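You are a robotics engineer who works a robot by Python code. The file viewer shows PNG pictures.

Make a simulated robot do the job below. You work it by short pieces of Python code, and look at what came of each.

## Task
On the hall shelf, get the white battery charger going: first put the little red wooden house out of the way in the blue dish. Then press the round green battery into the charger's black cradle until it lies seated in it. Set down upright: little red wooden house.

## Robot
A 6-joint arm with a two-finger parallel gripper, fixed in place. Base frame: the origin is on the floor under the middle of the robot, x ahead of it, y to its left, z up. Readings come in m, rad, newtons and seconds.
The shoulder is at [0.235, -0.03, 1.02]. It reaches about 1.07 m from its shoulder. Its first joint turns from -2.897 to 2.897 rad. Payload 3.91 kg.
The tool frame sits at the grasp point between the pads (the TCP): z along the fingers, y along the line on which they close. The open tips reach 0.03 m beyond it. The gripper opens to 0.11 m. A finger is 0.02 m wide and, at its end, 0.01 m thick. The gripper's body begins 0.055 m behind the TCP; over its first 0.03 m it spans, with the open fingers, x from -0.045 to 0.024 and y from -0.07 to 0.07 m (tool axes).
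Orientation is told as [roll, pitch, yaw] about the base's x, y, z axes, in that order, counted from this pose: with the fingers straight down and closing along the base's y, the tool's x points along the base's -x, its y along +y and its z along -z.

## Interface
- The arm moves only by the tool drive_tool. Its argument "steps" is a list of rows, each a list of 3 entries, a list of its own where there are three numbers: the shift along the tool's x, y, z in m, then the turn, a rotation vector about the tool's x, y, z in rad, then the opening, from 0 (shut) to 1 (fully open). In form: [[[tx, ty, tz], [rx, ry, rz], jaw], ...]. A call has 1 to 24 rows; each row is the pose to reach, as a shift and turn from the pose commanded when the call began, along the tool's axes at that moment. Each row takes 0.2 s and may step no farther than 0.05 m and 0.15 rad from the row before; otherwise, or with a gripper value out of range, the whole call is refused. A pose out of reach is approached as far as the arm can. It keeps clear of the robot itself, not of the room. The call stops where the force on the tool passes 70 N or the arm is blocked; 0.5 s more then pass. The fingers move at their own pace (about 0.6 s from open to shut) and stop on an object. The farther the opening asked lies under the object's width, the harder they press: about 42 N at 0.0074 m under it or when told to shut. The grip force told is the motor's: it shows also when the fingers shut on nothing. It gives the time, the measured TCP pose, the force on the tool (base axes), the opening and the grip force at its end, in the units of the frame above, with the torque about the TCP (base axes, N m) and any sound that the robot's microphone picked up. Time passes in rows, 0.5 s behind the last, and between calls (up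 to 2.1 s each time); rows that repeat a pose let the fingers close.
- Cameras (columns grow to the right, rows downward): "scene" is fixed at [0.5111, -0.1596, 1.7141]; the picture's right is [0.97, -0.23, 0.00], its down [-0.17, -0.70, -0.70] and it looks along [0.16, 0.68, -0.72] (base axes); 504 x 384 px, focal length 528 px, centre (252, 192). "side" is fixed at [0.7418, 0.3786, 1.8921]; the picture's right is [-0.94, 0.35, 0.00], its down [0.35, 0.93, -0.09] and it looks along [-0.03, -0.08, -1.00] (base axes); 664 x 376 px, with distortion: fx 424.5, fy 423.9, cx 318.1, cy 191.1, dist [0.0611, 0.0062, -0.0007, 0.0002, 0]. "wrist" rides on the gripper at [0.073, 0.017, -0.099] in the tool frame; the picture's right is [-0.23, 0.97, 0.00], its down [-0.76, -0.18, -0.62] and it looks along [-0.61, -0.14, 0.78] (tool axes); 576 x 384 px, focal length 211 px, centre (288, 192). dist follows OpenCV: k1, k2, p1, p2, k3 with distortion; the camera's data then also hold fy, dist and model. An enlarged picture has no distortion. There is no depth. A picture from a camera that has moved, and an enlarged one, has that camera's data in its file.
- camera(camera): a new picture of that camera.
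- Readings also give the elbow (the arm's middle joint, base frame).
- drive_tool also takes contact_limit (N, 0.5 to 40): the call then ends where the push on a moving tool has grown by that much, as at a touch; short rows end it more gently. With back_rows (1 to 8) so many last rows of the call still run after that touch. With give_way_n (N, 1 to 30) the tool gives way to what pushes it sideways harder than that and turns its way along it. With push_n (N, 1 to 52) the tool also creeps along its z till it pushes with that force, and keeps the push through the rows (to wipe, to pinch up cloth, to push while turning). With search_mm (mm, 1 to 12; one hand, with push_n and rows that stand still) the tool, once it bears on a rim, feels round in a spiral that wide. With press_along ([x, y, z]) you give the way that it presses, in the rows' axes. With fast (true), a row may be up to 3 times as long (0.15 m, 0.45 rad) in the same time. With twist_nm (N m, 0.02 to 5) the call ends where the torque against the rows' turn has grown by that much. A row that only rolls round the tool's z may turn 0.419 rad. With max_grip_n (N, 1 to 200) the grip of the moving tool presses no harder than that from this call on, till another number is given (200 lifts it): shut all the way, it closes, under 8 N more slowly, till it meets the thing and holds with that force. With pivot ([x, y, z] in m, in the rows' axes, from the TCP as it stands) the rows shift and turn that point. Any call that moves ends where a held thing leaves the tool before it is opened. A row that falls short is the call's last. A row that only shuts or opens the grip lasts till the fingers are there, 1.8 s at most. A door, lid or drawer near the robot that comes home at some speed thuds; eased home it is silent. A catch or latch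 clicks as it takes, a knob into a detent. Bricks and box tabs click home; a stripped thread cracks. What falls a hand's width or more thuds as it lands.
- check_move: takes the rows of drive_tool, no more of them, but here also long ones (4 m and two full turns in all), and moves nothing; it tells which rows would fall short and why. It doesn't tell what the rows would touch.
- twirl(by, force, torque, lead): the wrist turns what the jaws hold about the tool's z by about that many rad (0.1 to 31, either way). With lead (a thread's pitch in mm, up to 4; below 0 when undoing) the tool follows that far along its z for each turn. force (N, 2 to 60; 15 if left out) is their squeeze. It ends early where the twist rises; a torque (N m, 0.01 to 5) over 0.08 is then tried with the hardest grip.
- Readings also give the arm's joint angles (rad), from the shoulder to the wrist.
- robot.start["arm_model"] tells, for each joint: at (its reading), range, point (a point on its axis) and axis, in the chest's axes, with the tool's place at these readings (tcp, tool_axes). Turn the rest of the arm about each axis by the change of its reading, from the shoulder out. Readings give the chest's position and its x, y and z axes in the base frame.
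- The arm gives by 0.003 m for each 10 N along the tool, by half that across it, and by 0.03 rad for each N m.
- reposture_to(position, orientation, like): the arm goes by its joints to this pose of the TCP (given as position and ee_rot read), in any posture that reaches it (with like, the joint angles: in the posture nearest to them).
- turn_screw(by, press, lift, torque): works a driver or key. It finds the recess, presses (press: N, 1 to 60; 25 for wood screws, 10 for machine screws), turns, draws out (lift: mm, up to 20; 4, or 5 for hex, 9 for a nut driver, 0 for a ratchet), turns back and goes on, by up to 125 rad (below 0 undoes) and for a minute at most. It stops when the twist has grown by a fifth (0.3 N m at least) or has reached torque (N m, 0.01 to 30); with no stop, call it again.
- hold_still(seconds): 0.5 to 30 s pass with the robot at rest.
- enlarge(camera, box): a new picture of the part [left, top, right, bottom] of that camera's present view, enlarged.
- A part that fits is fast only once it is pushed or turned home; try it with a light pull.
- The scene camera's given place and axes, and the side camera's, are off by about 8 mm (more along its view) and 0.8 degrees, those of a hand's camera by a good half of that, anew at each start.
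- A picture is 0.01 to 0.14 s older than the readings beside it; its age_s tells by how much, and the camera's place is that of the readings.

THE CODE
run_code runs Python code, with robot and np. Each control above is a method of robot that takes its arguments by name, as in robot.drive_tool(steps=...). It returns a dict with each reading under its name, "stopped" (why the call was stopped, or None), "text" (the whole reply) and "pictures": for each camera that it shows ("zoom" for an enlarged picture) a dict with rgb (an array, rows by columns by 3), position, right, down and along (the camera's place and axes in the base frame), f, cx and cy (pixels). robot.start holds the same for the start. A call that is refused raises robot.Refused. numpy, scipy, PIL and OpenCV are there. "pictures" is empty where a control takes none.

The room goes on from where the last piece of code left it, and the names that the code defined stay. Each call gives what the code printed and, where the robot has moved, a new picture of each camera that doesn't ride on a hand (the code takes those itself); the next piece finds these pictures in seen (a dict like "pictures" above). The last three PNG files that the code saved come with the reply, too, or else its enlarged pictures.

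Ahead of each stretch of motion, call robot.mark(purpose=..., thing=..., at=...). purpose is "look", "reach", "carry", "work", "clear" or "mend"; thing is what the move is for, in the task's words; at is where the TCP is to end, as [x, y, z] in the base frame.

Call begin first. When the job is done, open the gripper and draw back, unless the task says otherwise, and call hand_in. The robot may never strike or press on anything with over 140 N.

Request:
begin()

```text
The code runs in /workdir/runs/start0.
time: 0.0
position: [0.3854, 0.3128, 1.2646]
ee_rot: [0.001, 0.0, 0.0]
force: [-0.2, -0.1, -0.2]
torque: [0.03, -0.01, -0.01]
grip_width: 0.11
grasp_force: 0.1
joint angles: [-1.157, -0.23, 0.0, 1.847, 0.002, 1.524, 1.157]
elbow: [0.2117, -0.0846, 1.4501]
chest position: [0.2345, -0.0004, 1.0197]
chest axes: [[1.0, -0.0004, -0.0001], [0.0004, 1.0, 0.0], [0.0001, 0.0, 1.0]]
at 0 s; pictures: scene, side
```

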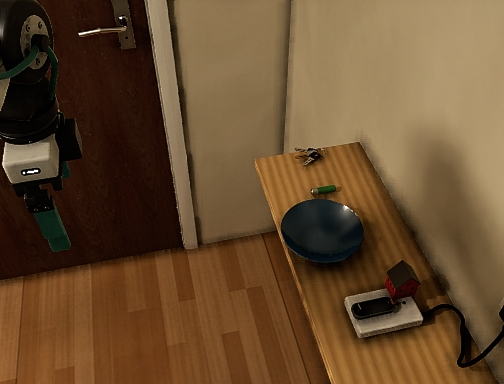

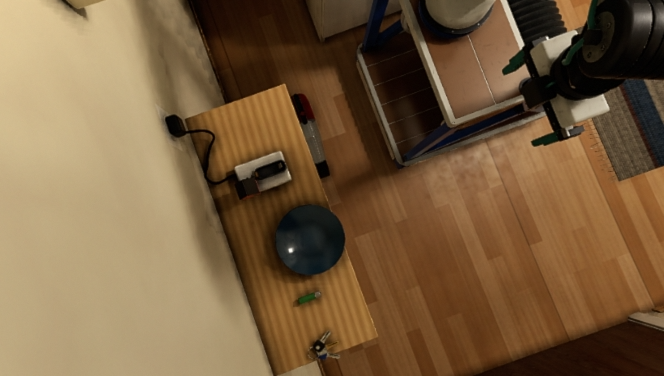

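```python
from PIL import Image
print(robot.start.keys())
print(robot.start['arm_model'])
for k,v in robot.start['pictures'].items():
    print(k,{a:b for a,b in v.items() if a!='rgb'})
z1=robot.enlarge(camera='scene',box=[330,250,450,345])
z2=robot.enlarge(camera='side',box=[215,140,305,210])
z3=robot.enlarge(camera='scene',box=[285,165,365,215])
for z in (z1,z2,z3):
    print({a:b for a,b in z['pictures']['zoom'].items() if a!='rgb'}, z['pictures']['zoom']['rgb'].shape)
```

```text
dict_keys(['stopped', 'text', 'time', 'position', 'ee_rot', 'force', 'torque', 'grip_width', 'grasp_force', 'joint angles', 'elbow', 'chest position', 'chest axes', 'pictures', 'arm_model'])
{'at': [-1.15768, -0.23056, 0.0, 1.84708, 0.0014, 1.52315, 1.15785], 'range': [[-2.86234, 2.86234], [-1.46608, 2.05949], [0.0, 0.0], [0.03491, 2.56563], [-2.86234, 2.86234], [-2.00713, 2.00713], [-3.00197, 3.00197]], 'point': [[-0.0001, -0.03, -0.1499], [-0.0001, -0.03, 0.0001], [-0.0119, -0.057, 0.1257], [-0.0234, -0.0831, 0.4282], [0.0326, 0.0445, 0.4632], [0.1499, 0.312, 0.4499], [0.1498, 0.3122, 0.3799]], 'axis': [[0.0001, 0.0, -1.0], [-0.9158, 0.4015, -0.0001], [0.0, 0.0, 0.0], [-0.9158, 0.4015, -0.0001], [0.4011, 0.9149, -0.0457], [-0.9158, 0.4016, 0.0013], [-0.0005, 0.0022, -1.0]], 'slides': [False, False, False, False, False, False, False], 'tcp': [0.1498, 0.3125, 0.2449], 'tool_axes': [[-1.0, 0.0003, 0.0005], [0.0003, 1.0, 0.0022], [-0.0005, 0.0022, -1.0]]}
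scene {'position': array([ 0.5111, -0.1596,  1.7141]), 'right': array([ 0.9728, -0.2316,  0.    ]), 'down': array([-0.1664, -0.6987, -0.6958]), 'along': array([ 0.1612,  0.6769, -0.7182]), 'f': 527.5, 'cx': 252.0, 'cy': 192.0, 'age_s': 0.073}
wrist {'position': array([0.3101, 0.3305, 1.364 ]), 'right': array([2.289e-01, 9.735e-01, 5.000e-04]), 'down': array([ 0.762 , -0.1795,  0.6222]), 'along': array([ 0.6058, -0.142 , -0.7829]), 'f': 210.8, 'cx': 288.0, 'cy': 192.0, 'age_s': 0.076}
side {'position': array([0.7418, 0.3786, 1.8921]), 'right': array([-0.9378,  0.3472,  0.    ]), 'down': array([ 0.3459,  0.9342, -0.0868]), 'along': array([-0.0301, -0.0814, -0.9962]), 'f': 424.5, 'cx': 318.1, 'cy': 191.1, 'fy': 423.9, 'dist': array([ 0.0611,  0.0062, -0.0007,  0.0002,  0.    ]), 'model': 'radial', 'age_s': 0.072}
{'position': array([ 0.5111, -0.1596,  1.7141]), 'right': array([ 0.9728, -0.2316,  0.    ]), 'down': array([-0.1664, -0.6987, -0.6958]), 'along': array([ 0.1612,  0.6769, -0.7182]), 'f': 2132.3, 'cx': -305.8, 'cy': -234.4, 'age_s': 0.073} (384, 504, 3)
{'position': array([0.7418, 0.3786, 1.8921]), 'right': array([-0.9378,  0.3472,  0.    ]), 'down': array([ 0.3459,  0.9342, -0.0868]), 'along': array([-0.0301, -0.0814, -0.9962]), 'f': 2284.6, 'cx': 643.6, 'cy': 274.9, 'age_s': 0.072} (377, 664, 3)
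{'position': array([ 0.5111, -0.1596,  1.7141]), 'right': array([ 0.9728, -0.2316,  0.    ]), 'down': array([-0.1664, -0.6987, -0.6958]), 'along': array([ 0.1612,  0.6769, -0.7182]), 'f': 3323.3, 'cx': -207.9, 'cy': 204.6, 'age_s': 0.073} (384, 504, 3)
at 0 s; pictures: 002_zoom.png, 003_zoom.png, 004_zoom.png
```

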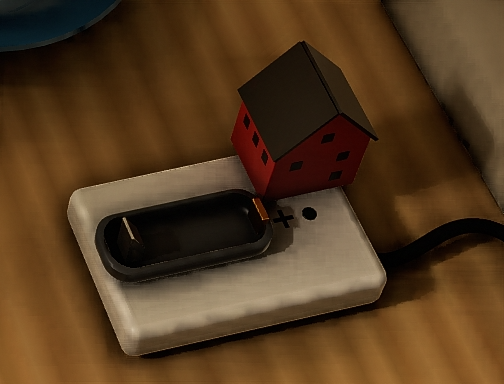

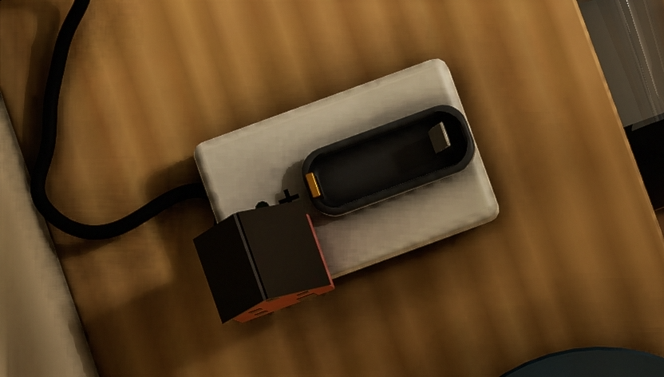

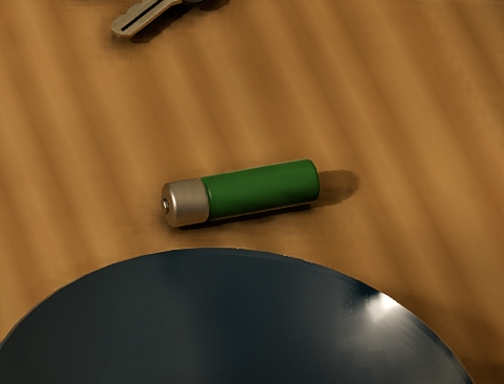

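```python
import cv2
def zoom(cam,box,name=None,scale=2):
    z=robot.enlarge(camera=cam,box=box)['pictures']['zoom']
    if name:
        im=Image.fromarray(z['rgb']); im=im.resize((im.width*scale,im.height*scale),Image.BICUBIC); im.save(name)
    return z
A1=zoom('scene',[340,256,430,340],'a1.png')
A2=zoom('side',[222,148,300,202],'a2.png')
A3=zoom('side',[280,278,340,316],'a3.png')
for z in (A1,A2,A3): print({a:b for a,b in z.items() if a in('f','cx','cy')}, z['rgb'].shape)
```

```text
{'f': 2411.5, 'cx': -356.0, 'cy': -292.6} (384, 504, 3)
{'f': 2960.7, 'cx': 729.2, 'cy': 300.6} (377, 664, 3)
{'f': 4241.4, 'cx': 412.6, 'cy': -867.2} (377, 664, 3)
at 0 s; pictures: a1.png, a2.png, a3.png
```

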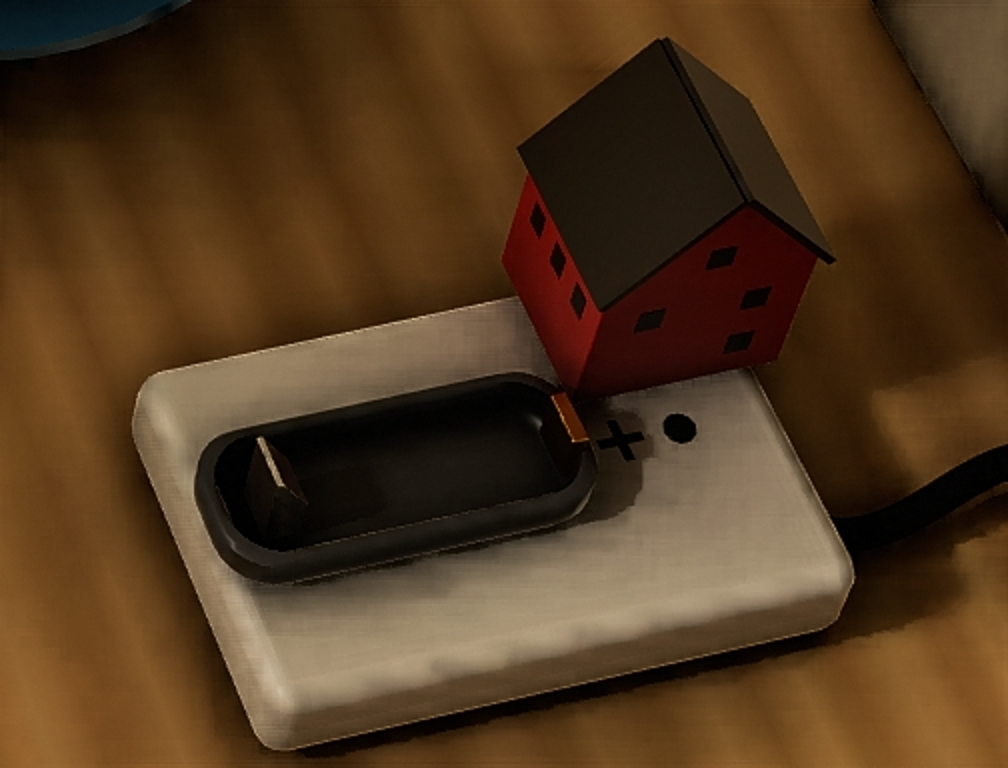

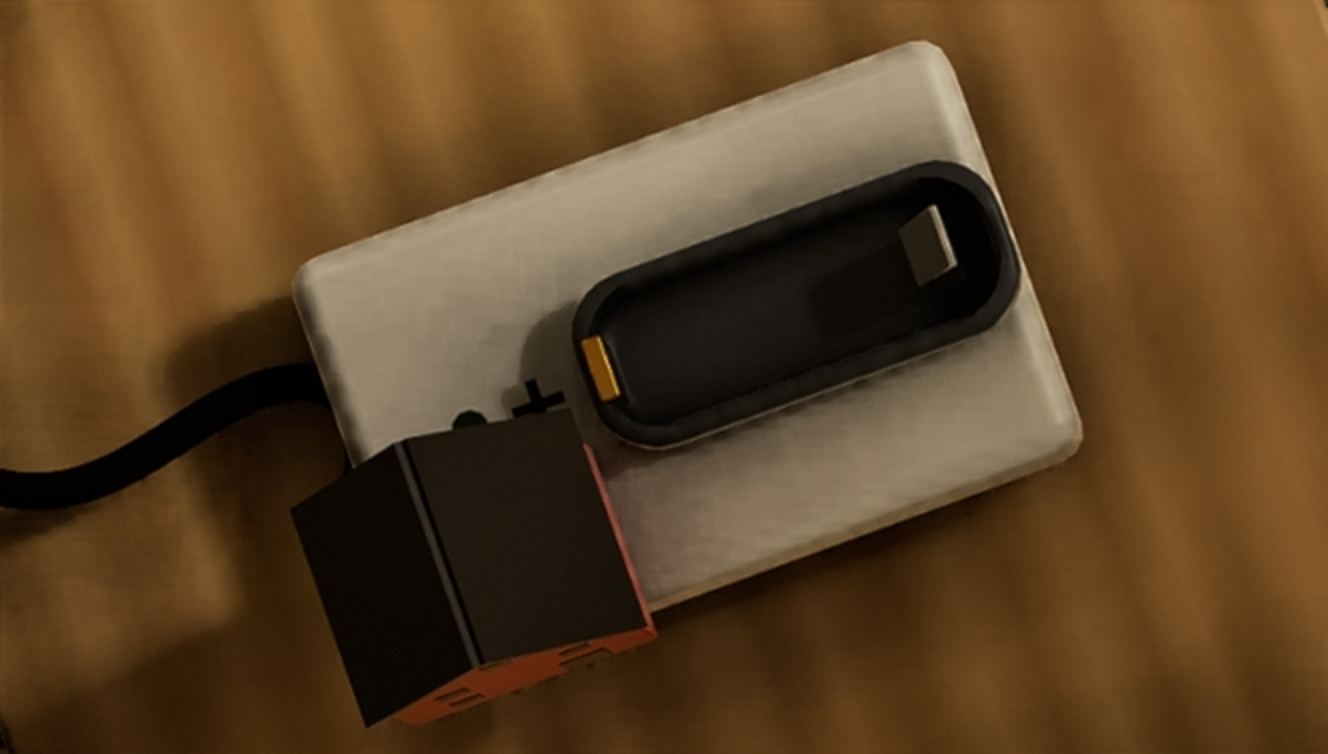

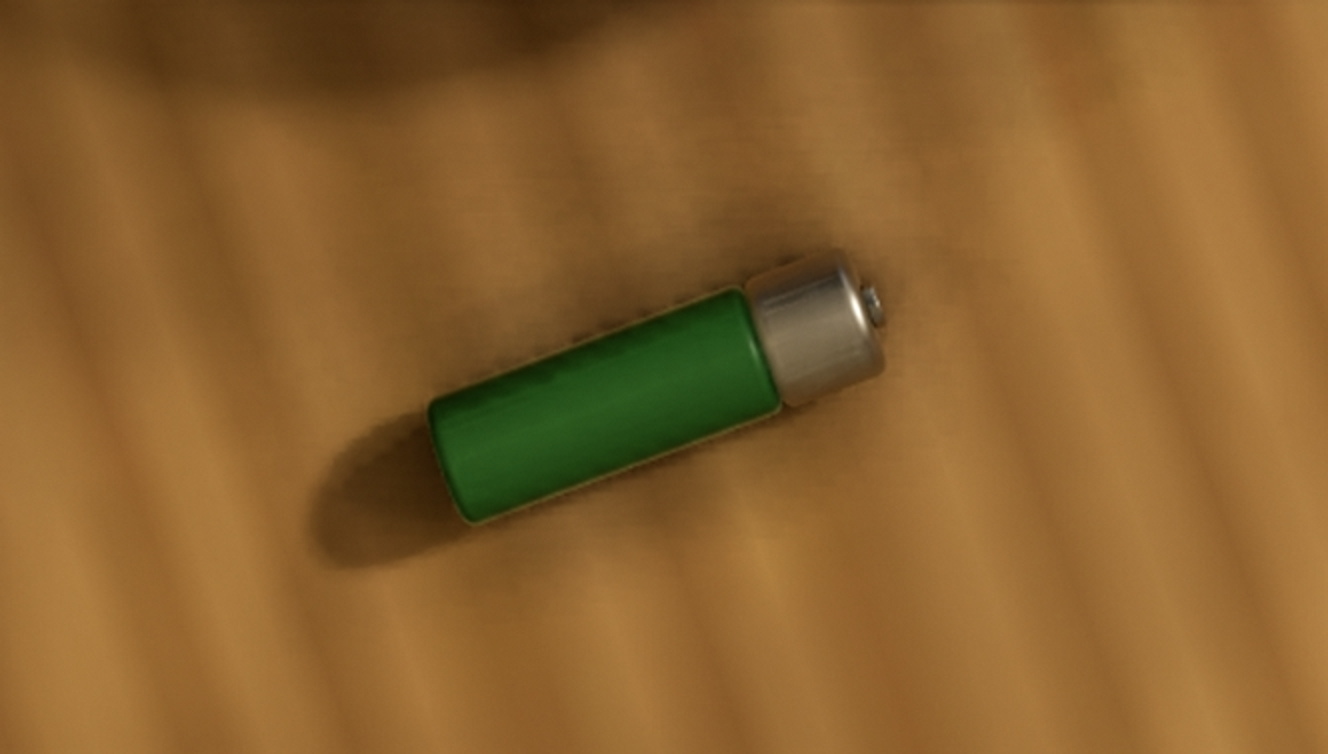

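```python
def ray(p,u,v,scale=1):
    u=u/scale; v=v/scale
    fy=p.get('fy',p['f'])
    if 'dist' in p and p['dist'] is not None:
        K=np.array([[p['f'],0,p['cx']],[0,fy,p['cy']],[0,0,1]])
        x,y=cv2.undistortPoints(np.array([[[u,v]]],float),K,np.array(p['dist'])).ravel()
    else:
        x=(u-p['cx'])/p['f']; y=(v-p['cy'])/fy
    d=np.array(p['along'])+x*np.array(p['right'])+y*np.array(p['down'])
    return np.array(p['position'],float),d/np.linalg.norm(d)
def tri(*rs):
    A=np.zeros((3,3));b=np.zeros(3)
    for o,d in rs:
        M=np.eye(3)-np.outer(d,d);A+=M;b+=M@o
    X=np.linalg.solve(A,b)
    return X,[round(float(np.linalg.norm(np.cross(X-o,d))),4) for o,d in rs]
def onz(r,z):
    o,d=r; return o+d*(z-o[2])/d[2]
def proj(p,X,scale=1):
    d=np.array(X)-p['position']; z=d@p['along']
    return np.array([(p['cx']+p['f']*(d@p['right'])/z)*scale,(p['cy']+p.get('fy',p['f'])*(d@p['down'])/z)*scale])
np.set_printoptions(precision=4,suppress=True)
pts={'ridge -y':((749,200),(403,441)),'ridge +y':((665,39),(477,667)),
'eave -x-y':((603,309),(569,407)),'eave -x+y':((518,149),(648,624)),'eave +x-y':((834,260),(292,511)),'eave +x+y':((750,100),(367,726)),
'house base -x+y':((502,260),(657,635)),
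'copper -y':((581,441),(592,338)),'copper +y':((559,394),(611,400)),
'spring top -y':((283,487),(935,206)),'spring top +y':((261,438),(955,266)),
'plus':((621,440),(538,402)),'led':((679,428),(470,427))}
for k,(a,b) in pts.items():
    print(k,*tri(ray(A1,*a,2),ray(A2,*b,2)))
W0=robot.camera(camera='wrist')['pictures']['wrist']
Image.fromarray(W0['rgb']).resize((1152,768),Image.BICUBIC).save('w0.png')
B1=zoom('scene',[270,175,380,275],'b1.png')
B2=zoom('side',[250,195,370,285],'b2.png')
```

```text
ridge -y [0.8517 0.2348 1.0499] [0.0019, 0.0019]
ridge +y [0.8527 0.2691 1.0492] [0.0019, 0.0019]
eave -x-y [0.8304 0.2344 1.0259] [0.0021, 0.0021]
eave -x+y [0.8302 0.2687 1.0251] [0.002, 0.002]
eave +x-y [0.8735 0.2348 1.025 ] [0.0017, 0.0017]
eave +x+y [0.8737 0.2686 1.0256] [0.0018, 0.0018]
house base -x+y [0.8326 0.2668 0.9933] [0.0019, 0.0019]
copper -y [0.8255 0.2225 1.0054] [0.0019, 0.0019]
copper +y [0.826  0.2323 1.0048] [0.0019, 0.0019]
spring top -y [0.7703 0.2225 1.0118] [0.0023, 0.0023]
spring top +y [0.7704 0.2322 1.0117] [0.0022, 0.0022]
plus [0.8374 0.227  0.9942] [0.0018, 0.0018]
led [0.8484 0.227  0.994 ] [0.0017, 0.0017]
at 0 s; pictures: w0.png, b1.png, b2.png
```

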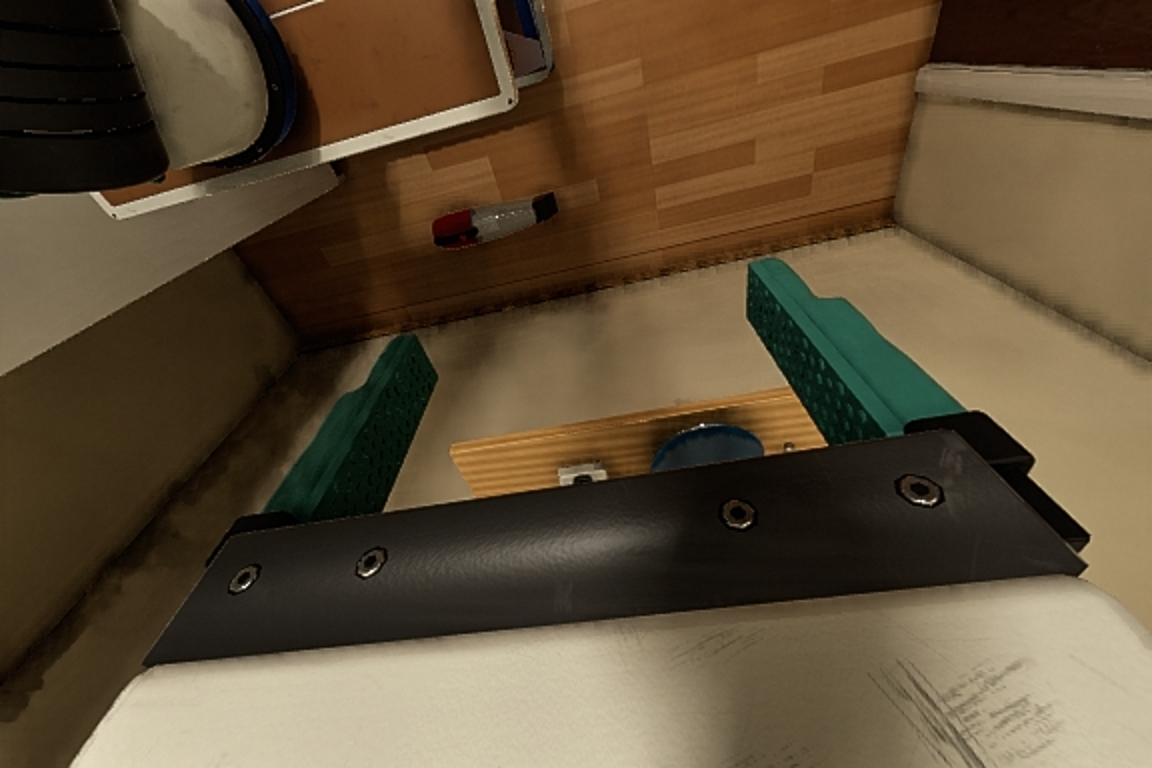

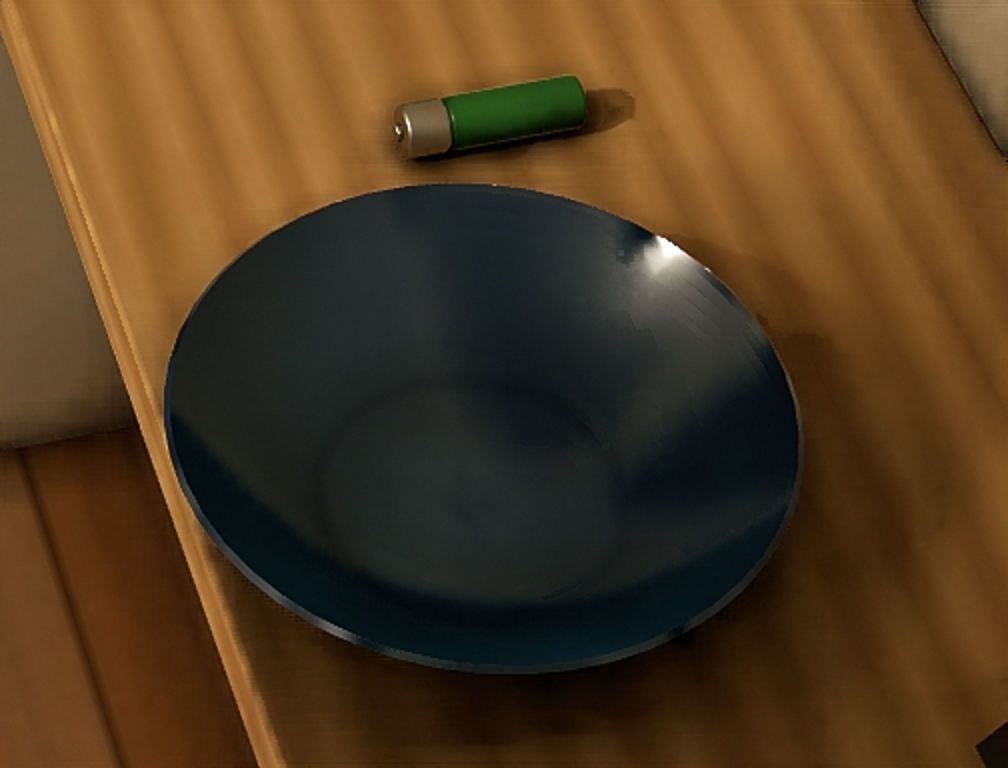

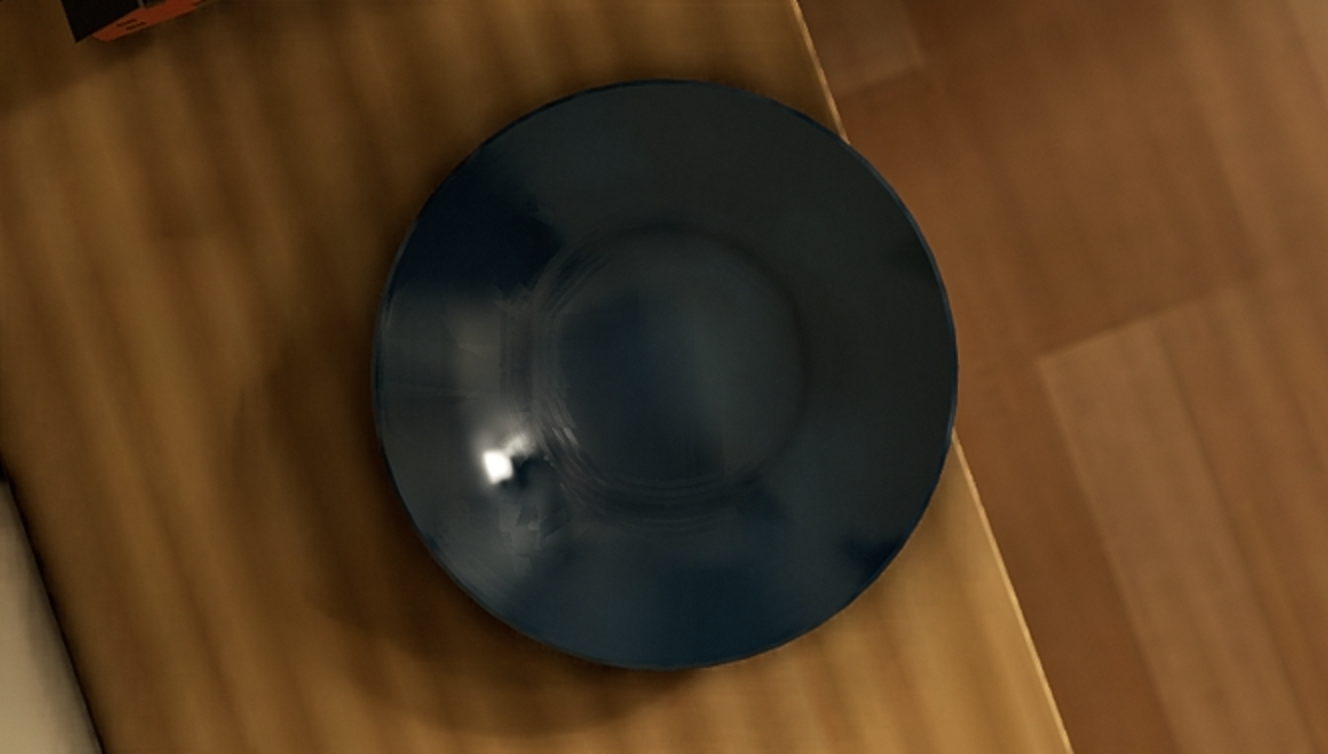

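```python
from scipy.optimize import least_squares
print('nub',*tri(ray(B1,398,130,2),ray(A3,879,305,2)))
print('green end',*tri(ray(B1,581,100,2),ray(A3,448,464,2)))
def fitcirc(obs,x0):
    def f(x):
        r=[]
        for p,pts in obs:
            for u,v in pts:
                X=onz(ray(p,u,v,2),x[2]); r.append(np.hypot(X[0]-x[0],X[1]-x[1])-x[3])
        return r
    s=least_squares(f,x0); return s.x,np.abs(s.fun).max()
print('rim',fitcirc([(B1,[(165,400),(460,184),(803,440),(520,673),(250,585),(700,265),(700,627),(250,235)]),(B2,[(372,370),(660,79),(958,370),(665,668),(850,143),(420,215)])],[0.78,0.4,1.0,0.07]))
print('floor',fitcirc([(B1,[(318,490),(460,380),(625,490),(560,597),(370,405)]),(B2,[(668,226),(806,360),(535,360),(670,495)])],[0.78,0.4,0.98,0.035]))
S=robot.start['pictures']
print('shelf corner far -x',*tri(ray(S['scene'],255,160),ray(S['side'],377,336)))
print('shelf corner far +x',*tri(ray(S['scene'],359,142),ray(S['side'],274,375)))
for uv in [(0,470),(103,752)]: print('wall',onz(ray(B2,*uv,2),0.972))
print('wall',onz(ray(S['side'],186,119),0.972),onz(ray(S['side'],286,84),0.972))
for uv in [(299,268),(935,40),(1084,450)]: print('chg',onz(ray(A2,*uv,2),0.99))
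C1=zoom('scene',[0,170,110,260],'c1.png')
C2=zoom('side',[480,30,640,160],'c2.png')
```

```text
nub [0.7861 0.5084 0.9783] [0.0022, 0.0022]
green end [0.8348 0.508  0.978 ] [0.0023, 0.0023]
rim (array([0.7672, 0.3939, 1.0039, 0.0729]), np.float64(0.0027149352358221135))
floor (array([0.7665, 0.3918, 0.9774, 0.0349]), np.float64(0.0032816761552089055))
shelf corner far -x [0.7052 0.6334 0.968 ] [0.0012, 0.0012]
shelf corner far +x [0.9337 0.6298 0.975 ] [0.0016, 0.0016]
wall [0.9349 0.3596 0.972 ]
wall [0.9339 0.436  0.972 ]
wall [0.9304 0.0541 0.972 ] [0.6979 0.0552 0.972 ]
chg [0.8638 0.1948 0.99  ]
chg [0.7601 0.1954 0.99  ]
chg [0.7603 0.2632 0.99  ]
at 0 s; pictures: c1.png, c2.png
```

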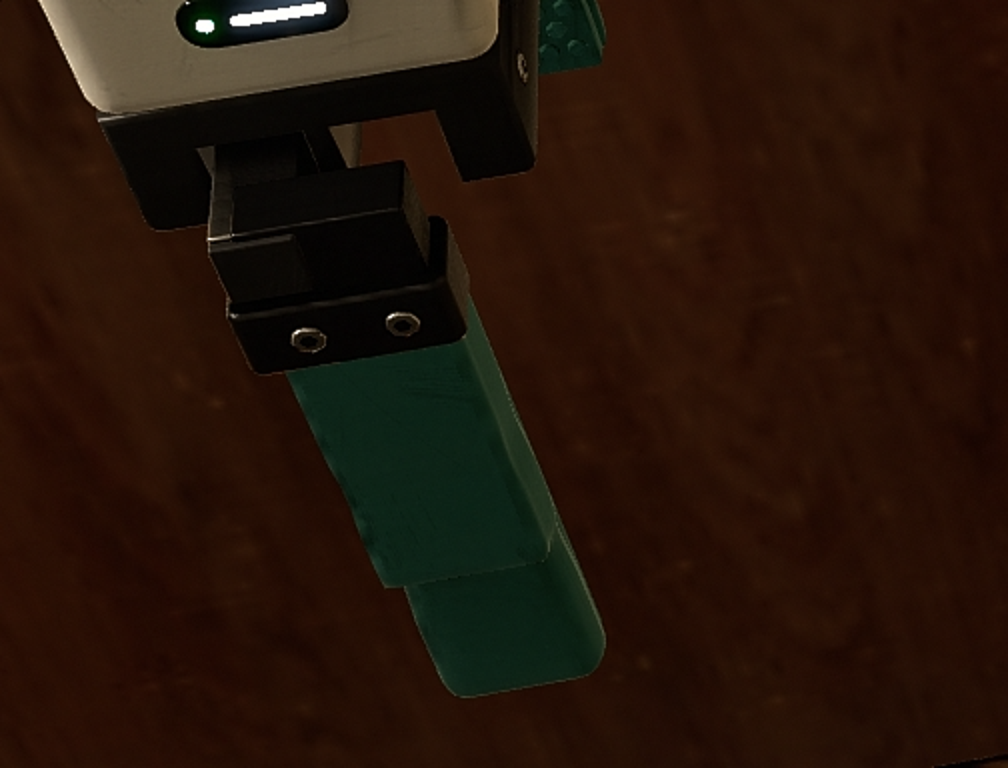

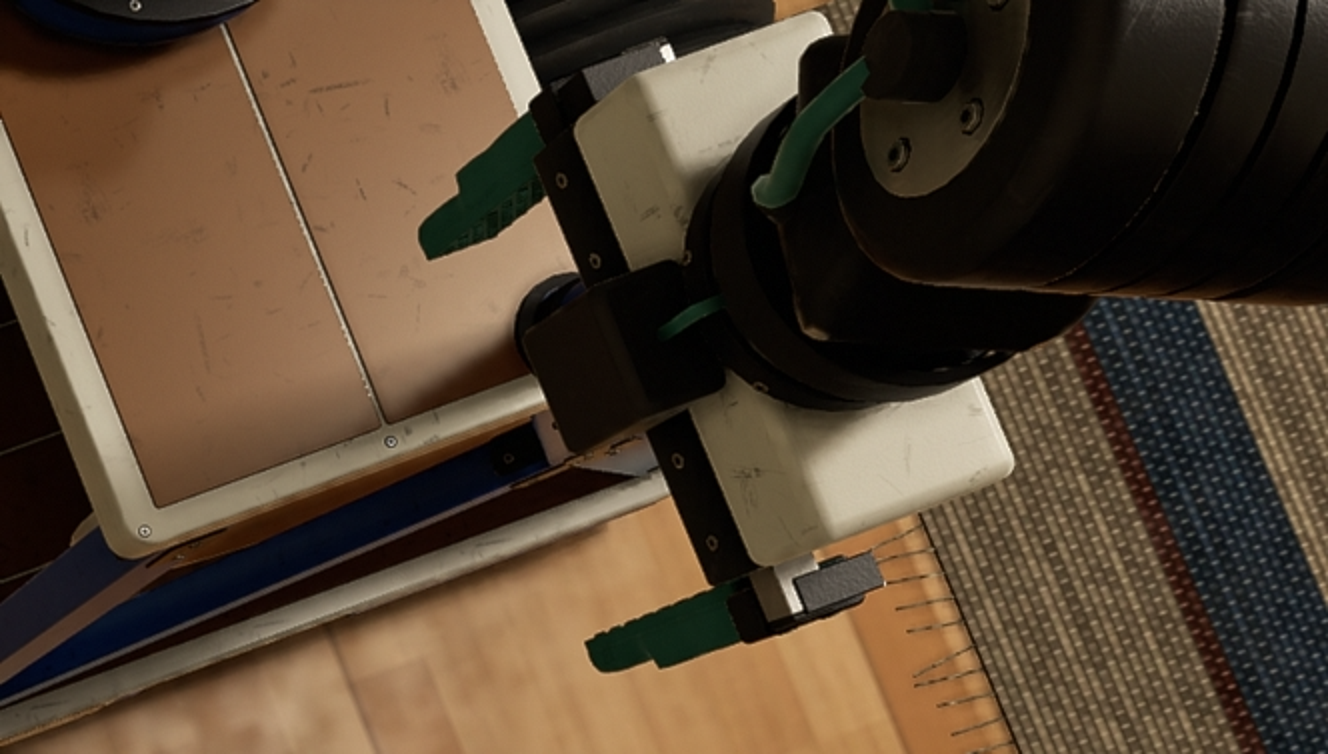

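```python
def zoomg(cam,box,name,g=0.5,scale=2,n=1):
    zs=[robot.enlarge(camera=cam,box=box)['pictures']['zoom'] for _ in range(n)]
    z=zs[0]; a=np.mean([q['rgb'].astype(float) for q in zs],0); z['avg']=a
    im=Image.fromarray((255*(a/255)**g).astype(np.uint8)); im=im.resize((im.width*scale,im.height*scale),Image.BICUBIC); im.save(name)
    return z
D1=zoomg('scene',[346,287,402,329],'d1.png',0.45,n=4)
D2=zoomg('side',[243,155,295,185],'d2.png',0.45,n=4)
D3=zoomg('scene',[0,60,200,260],'d3.png',0.5)
```

```text
at 0 s; pictures: d1.png, d2.png, d3.png
```

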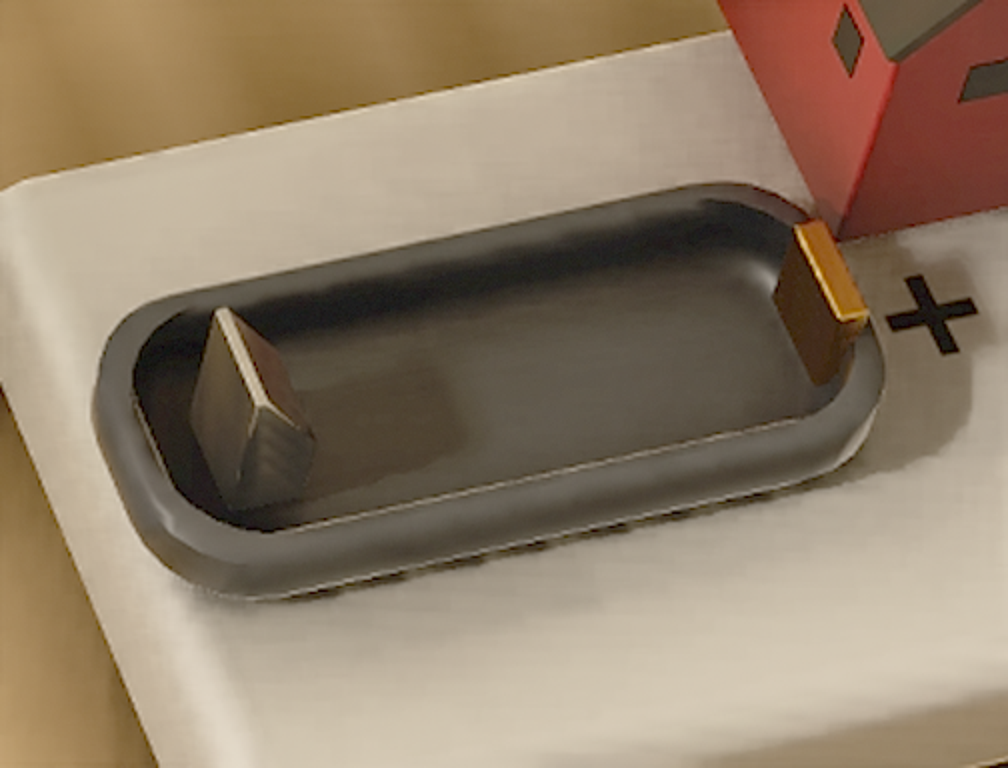

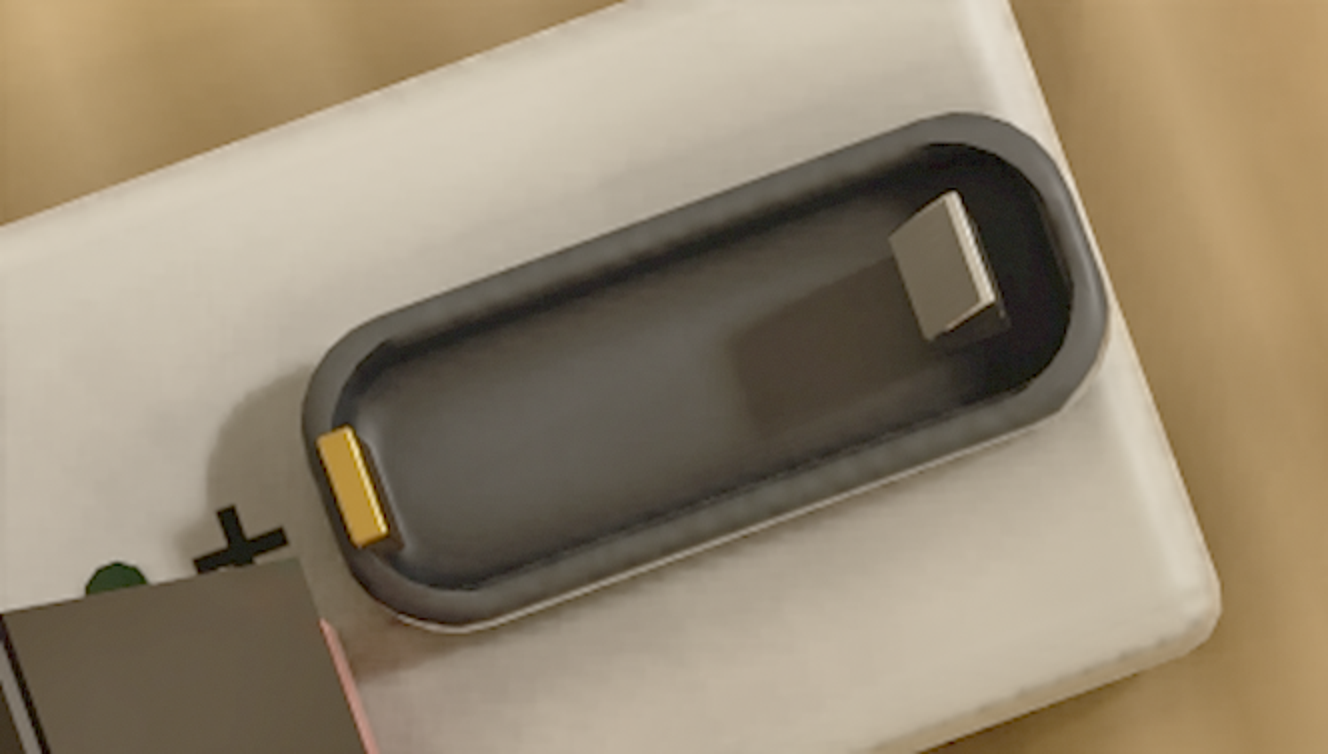

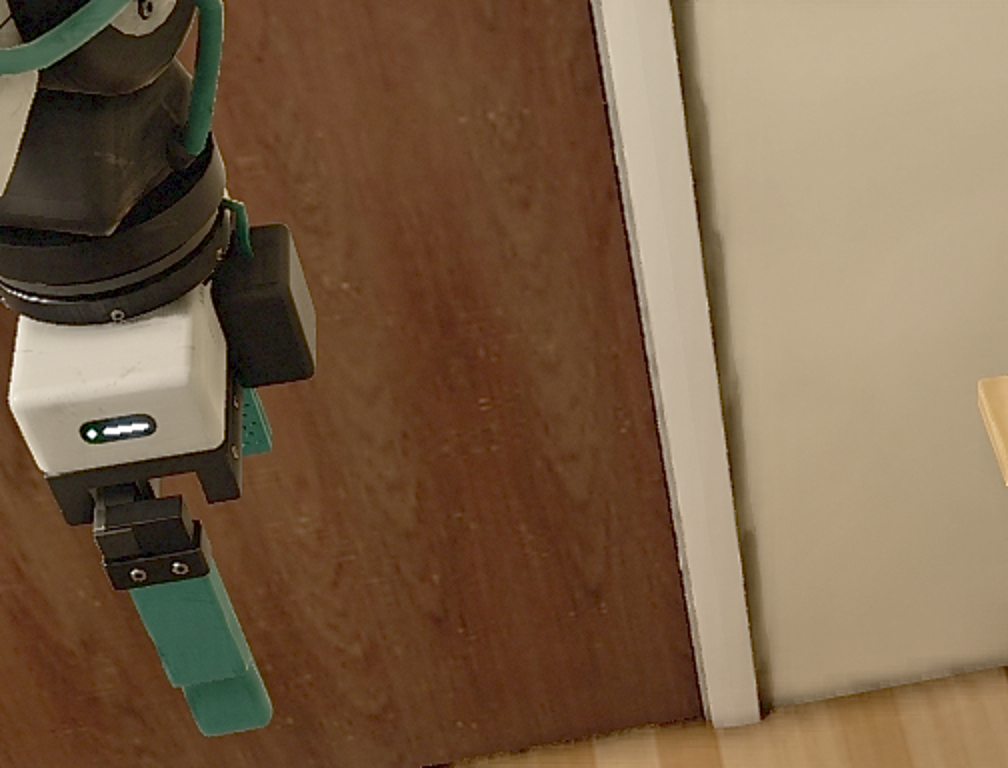

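```python
pts={'spr top -y':((261,403),(950,194)),'spr top +y':((221,310),(992,300)),
'ramp bot -y':((316,437),(890,237)),'ramp bot +y':((276,350),(930,340)),
'spr back bottom -y':((231,507),(968,216)),
'cu in -y':((838,322),(350,427)),'cu in +y':((797,227),(390,535)),'cu out -y':((868,316),(317,436)),'cu out +y':((824,221),(358,548)),
'plus':((932,314),(241,550))}
for k,(a,b) in pts.items():
    print(k,*tri(ray(D1,*a,2),ray(D2,*b,2)))
for uv in [(400,301),(900,123),(500,623),(1000,440),(400,338),(900,155),(480,587),(1000,398),(1088,228),(1058,238),(322,505)]:
    print(uv,onz(ray(D2,*uv,2),1.003))
# battery outline
for uv in [(430,403),(472,524),(738,287),(780,411),(841,249),(885,372),(881,305),(447,464)]:
    print(uv,onz(ray(A3,*uv,2),0.978))
p=np.array(robot.start['position'])
print('scene tip outer', proj(C1,p+[-0.01,-0.065,-0.03],2),proj(C1,p+[0.01,-0.065,-0.03],2),proj(C1,p+[0.01,-0.055,-0.03],2), proj(C1,p+[0.01,0.055,-0.03],2))
print('side', proj(C2,p+[0.01,-0.055,-0.03],2),proj(C2,p+[0.01,0.055,-0.03],2))
print('wrist',[proj(W0,p+[a,b,-0.03],2) for a in(-0.01,0.01) for b in(-0.055,0.055)])
```

```text
spr top -y [0.7702 0.2226 1.0121] [0.002, 0.002]
spr top +y [0.7701 0.2321 1.012 ] [0.0022, 0.0022]
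ramp bot -y [0.7765 0.2228 1.004 ] [0.002, 0.002]
ramp bot +y [0.7764 0.2321 1.0034] [0.0022, 0.0022]
spr back bottom -y [0.7698 0.2222 0.9963] [0.0019, 0.0019]
cu in -y [0.8243 0.2224 1.005 ] [0.0019, 0.0019]
cu in +y [0.8244 0.2321 1.0051] [0.0021, 0.0021]
cu out -y [0.827  0.2223 1.0052] [0.0018, 0.0018]
cu out +y [0.8272 0.2322 1.0049] [0.002, 0.002]
plus [0.8375 0.2272 0.994 ] [0.0019, 0.0019]
(400, 301) [0.8152 0.2144 1.003 ]
(900, 123) [0.7706 0.2147 1.003 ]
(500, 623) [0.8165 0.243  1.003 ]
(1000, 440) [0.7718 0.243  1.003 ]
(400, 338) [0.8163 0.2173 1.003 ]
(900, 155) [0.7715 0.2173 1.003 ]
(480, 587) [0.8171 0.2395 1.003 ]
(1000, 398) [0.7706 0.2396 1.003 ]
(1088, 228) [0.7588 0.2286 1.003 ]
(1058, 238) [0.7614 0.2286 1.003 ]
(322, 505) [0.8272 0.2284 1.003 ]
(430, 403) [0.8323 0.5023 0.978 ]
(472, 524) [0.8324 0.5157 0.978 ]
(738, 287) [0.7975 0.5023 0.978 ]
(780, 411) [0.7978 0.516  0.978 ]
(841, 249) [0.7859 0.5024 0.978 ]
(885, 372) [0.786 0.516 0.978]
(881, 305) [0.7839 0.5094 0.978 ]
(447, 464) [0.8327 0.5089 0.978 ]
scene tip outer [447.2432 726.2651] [601.9747 698.4732] [602.0668 641.0836] [602.9598  84.9062]
side [400.6143 281.1172] [557.4456 656.6498]
wrist [array([420.1449, 334.6302]), array([735.2055, 267.538 ]), array([443.527 , 377.6377]), array([735.2133, 320.5984])]
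at 0 s; pictures: none, as the robot has not moved
```

```python
from scipy.spatial.transform import Rotation as Ro
R0=np.diag([-1.,1,-1])
def RR(r=0,p=0,y=0): return Ro.from_euler('xyz',[r,p,y]).as_matrix()@R0
cmd={'p':np.array(robot.start['position'],float),'R':RR(*robot.start['ee_rot']),'j':1.0}
def rows_of(poses):
    return [[(cmd['R'].T@(np.array(p)-cmd['p'])).tolist(),Ro.from_matrix(cmd['R'].T@R).as_rotvec().tolist(),float(j)] for p,R,j in poses]
def show(r):
    print({k:r.get(k) for k in('stopped','time','position','ee_rot','force','torque','grip_width','grasp_force','joint angles')})
last=[robot.start]
def drive(poses,**kw):
    r=robot.drive_tool(steps=rows_of(poses),**kw); last[0]=r
    p,R,j=poses[-1]
    if r['stopped'] is None: cmd.update(p=np.array(p,float),R=R,j=j)
    else: cmd.update(p=np.array(r['position'],float),R=RR(*r['ee_rot']),j=j)
    print(r['text']); return r
def ease(n,a=0.25):
    t=np.linspace(0,1,2001); v=np.minimum(1,np.minimum(t,1-t)/a); v=v*v*(3-2*v)*0.9+0.1
    s=np.cumsum(v); s=(s-s[0])/(s[-1]-s[0]); return np.interp(np.arange(1,n+1)/n,t,s)
def bez(ctrl,ss):
    from scipy.special import comb
    c=np.array(ctrl,float); m=len(c)-1; t=np.linspace(0,1,1001)[:,None]
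    P=sum(comb(m,i)*t**i*(1-t)**(m-i)*c[i] for i in range(m+1))
    L=np.r_[0,np.cumsum(np.linalg.norm(np.diff(P,axis=0),axis=1))]
    if L[-1]<1e-9: return np.tile(c[-1],(len(ss),1))
    return np.stack([np.interp(np.array(ss)*L[-1],L,P[:,k]) for k in range(3)],1)
def path(ctrl,n,R=None,j=None,a=0.25):
    ss=ease(n,a); P=bez([cmd['p']]+list(ctrl),ss)
    R=cmd['R'] if R is None else R; j=cmd['j'] if j is None else j
    rv=Ro.from_matrix(cmd['R'].T@R).as_rotvec()
    return [(P[i],cmd['R']@Ro.from_rotvec(rv*s).as_matrix(),cmd['j']+(j-cmd['j'])*s) for i,s in enumerate(ss)]
def maxstep(poses):
    P=np.array([cmd['p']]+[q[0] for q in poses]); Rs=[cmd['R']]+[q[1] for q in poses]
    return np.linalg.norm(np.diff(P,axis=0),axis=1).max(), max(Ro.from_matrix(Rs[i].T@Rs[i+1]).magnitude() for i in range(len(poses)))
ps=path([[0.70,0.265,1.25],[0.848,0.252,1.20],[0.848,0.252,1.10]],16,R=RR(),j=0.6)
print(maxstep(ps)); c=robot.check_move(steps=rows_of(ps)); print(c['text'])
robot.mark(purpose='reach',thing='little red wooden house',at=[0.852,0.252,1.037])
r=drive(ps)
E1=zoomg('scene',[330,200,470,340],'e1.png',0.6)
E2=zoomg('side',[170,110,330,230],'e2.png',0.6)
E3=zoomg('wrist',[200,60,400,230],'e3.png',0.6)
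```

```text
(np.float64(0.04276255620671751), 8.064516129032277e-05)
every row is in reach
time: 3.6
position: [0.8473, 0.2513, 1.0989]
ee_rot: [0.001, 0.0, 0.002]
force: [-0.1, -0.8, 0.1]
torque: [0.05, 0.01, 0.0]
grip_width: 0.067
grasp_force: 0.0
joint angles: [-0.431, 0.513, 0.0, 1.314, 0.002, 1.314, 0.428]
elbow: [0.4584, 0.0724, 1.3735]
joints allow a turn about the tool's z of: [2.443, -3.316]
chest position: [0.2345, -0.0002, 1.0197]
chest axes: [[1.0, 0.0, -0.0001], [0.0, 1.0, 0.0], [0.0001, 0.0, 1.0]]
at 4 s; pictures: scene, side, e1.png, e2.png, e3.png
```

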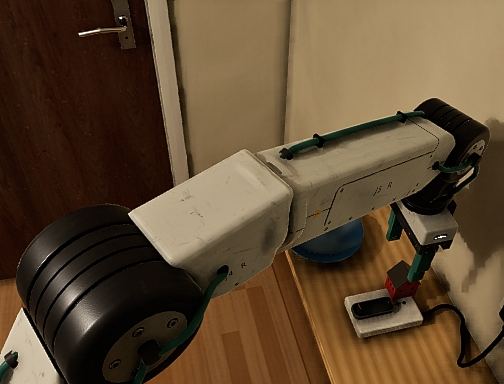

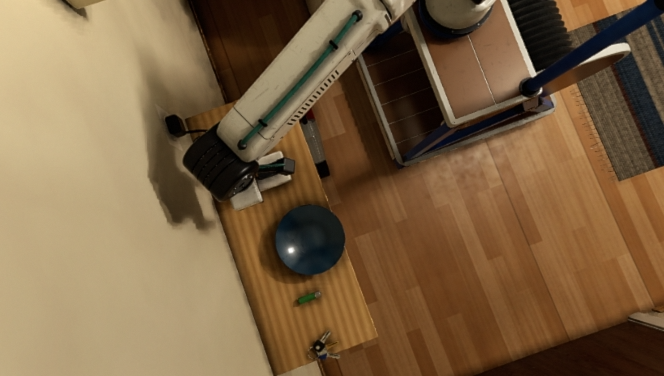

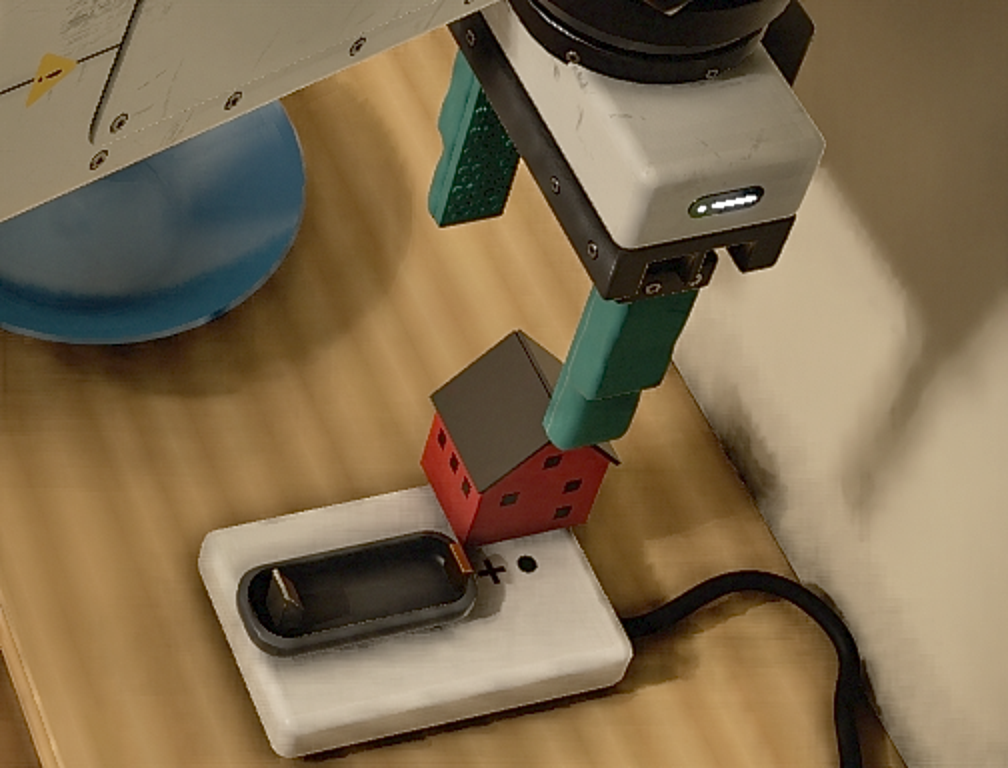

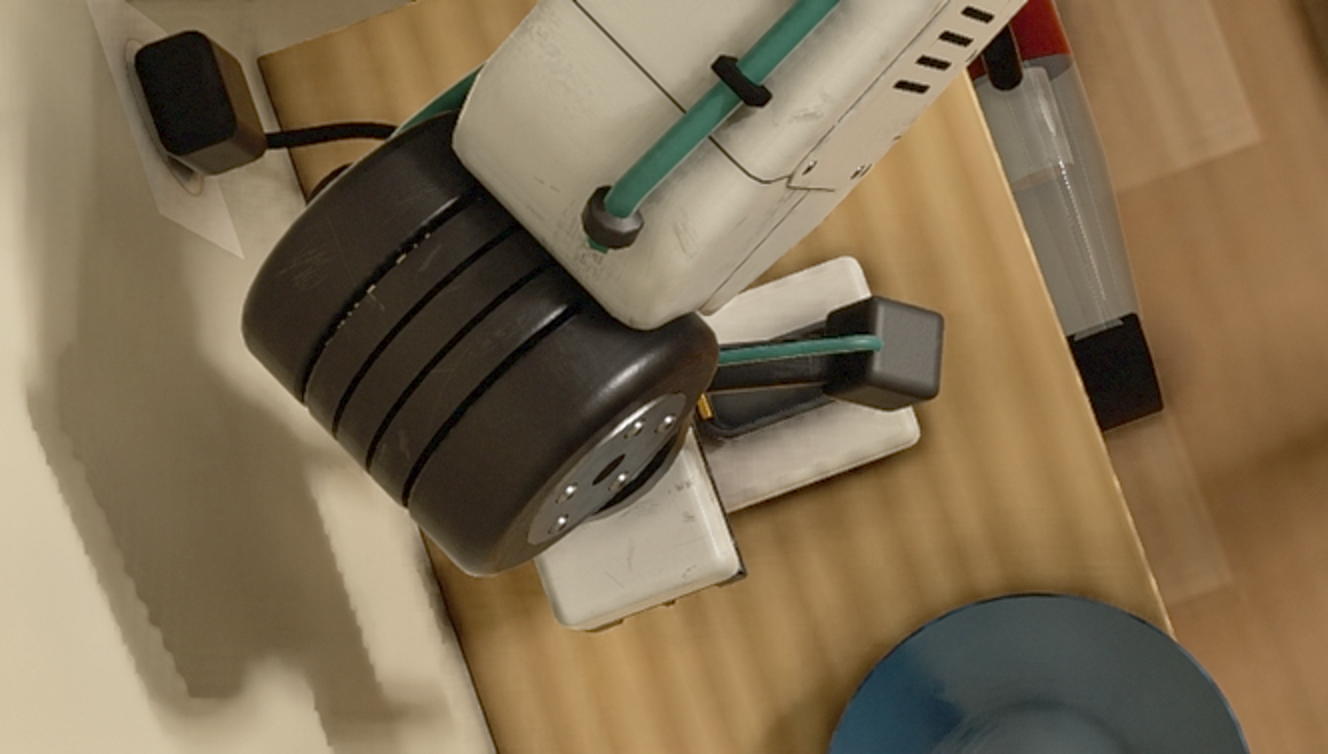

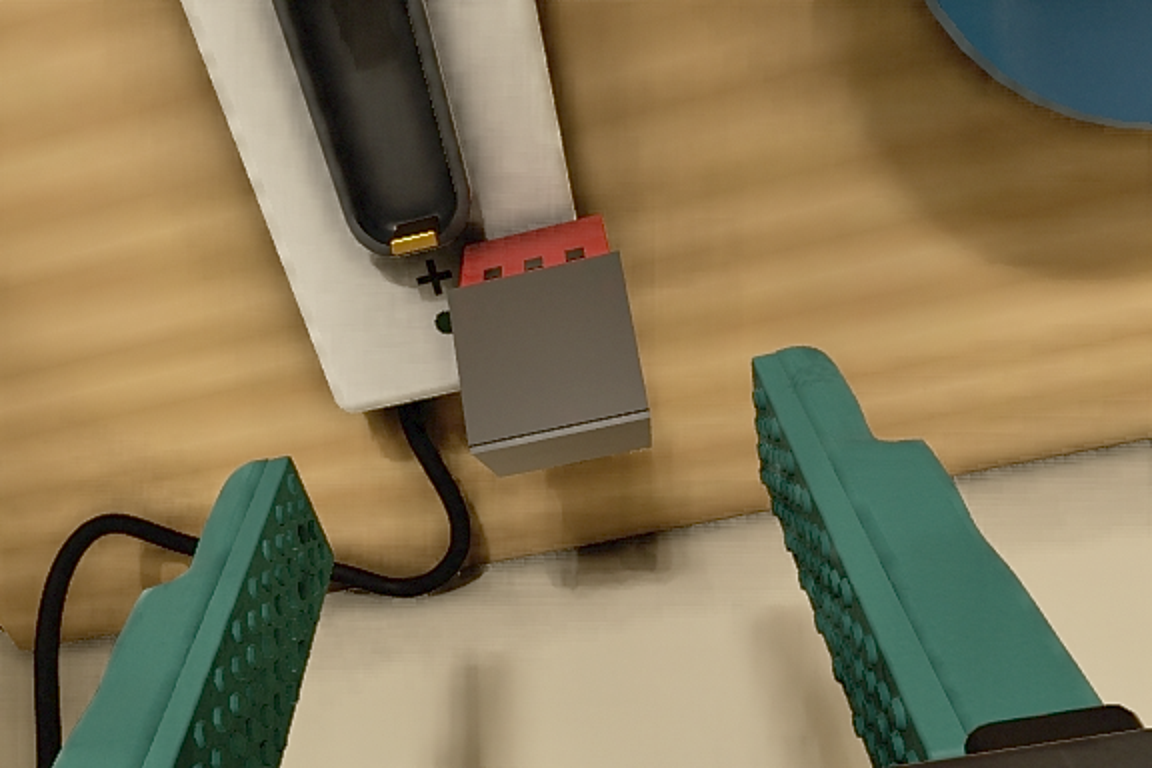

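```python
P1=(np.array(r['position']),RR(*r['ee_rot']),r['grip_width'])
P0=(np.array(robot.start['position']),RR(*robot.start['ee_rot']),0.11)
F1=zoomg('wrist',[200,20,340,140],'f1.png',0.55,n=3)
F2=zoomg('scene',[372,225,456,289],'f2.png',0.55,n=3)
F3=zoomg('wrist',[380,0,576,160],'f3.png',0.6,n=3)
print(r['position'],r['ee_rot'],r['grip_width'],{a:b for a,b in F1.items() if a not in('rgb','avg')})
```

```text
[0.8473, 0.2513, 1.0989] [0.001, 0.0, 0.002] 0.067 {'position': array([0.7732, 0.2693, 1.1987]), 'right': array([0.2254, 0.9742, 0.0034]), 'down': array([ 0.7625, -0.1785,  0.6218]), 'along': array([ 0.6064, -0.1376, -0.7832]), 'f': 674.5, 'cx': 345.6, 'cy': 550.4, 'age_s': 0.08}
at 4 s; pictures: f1.png, f2.png, f3.png
```

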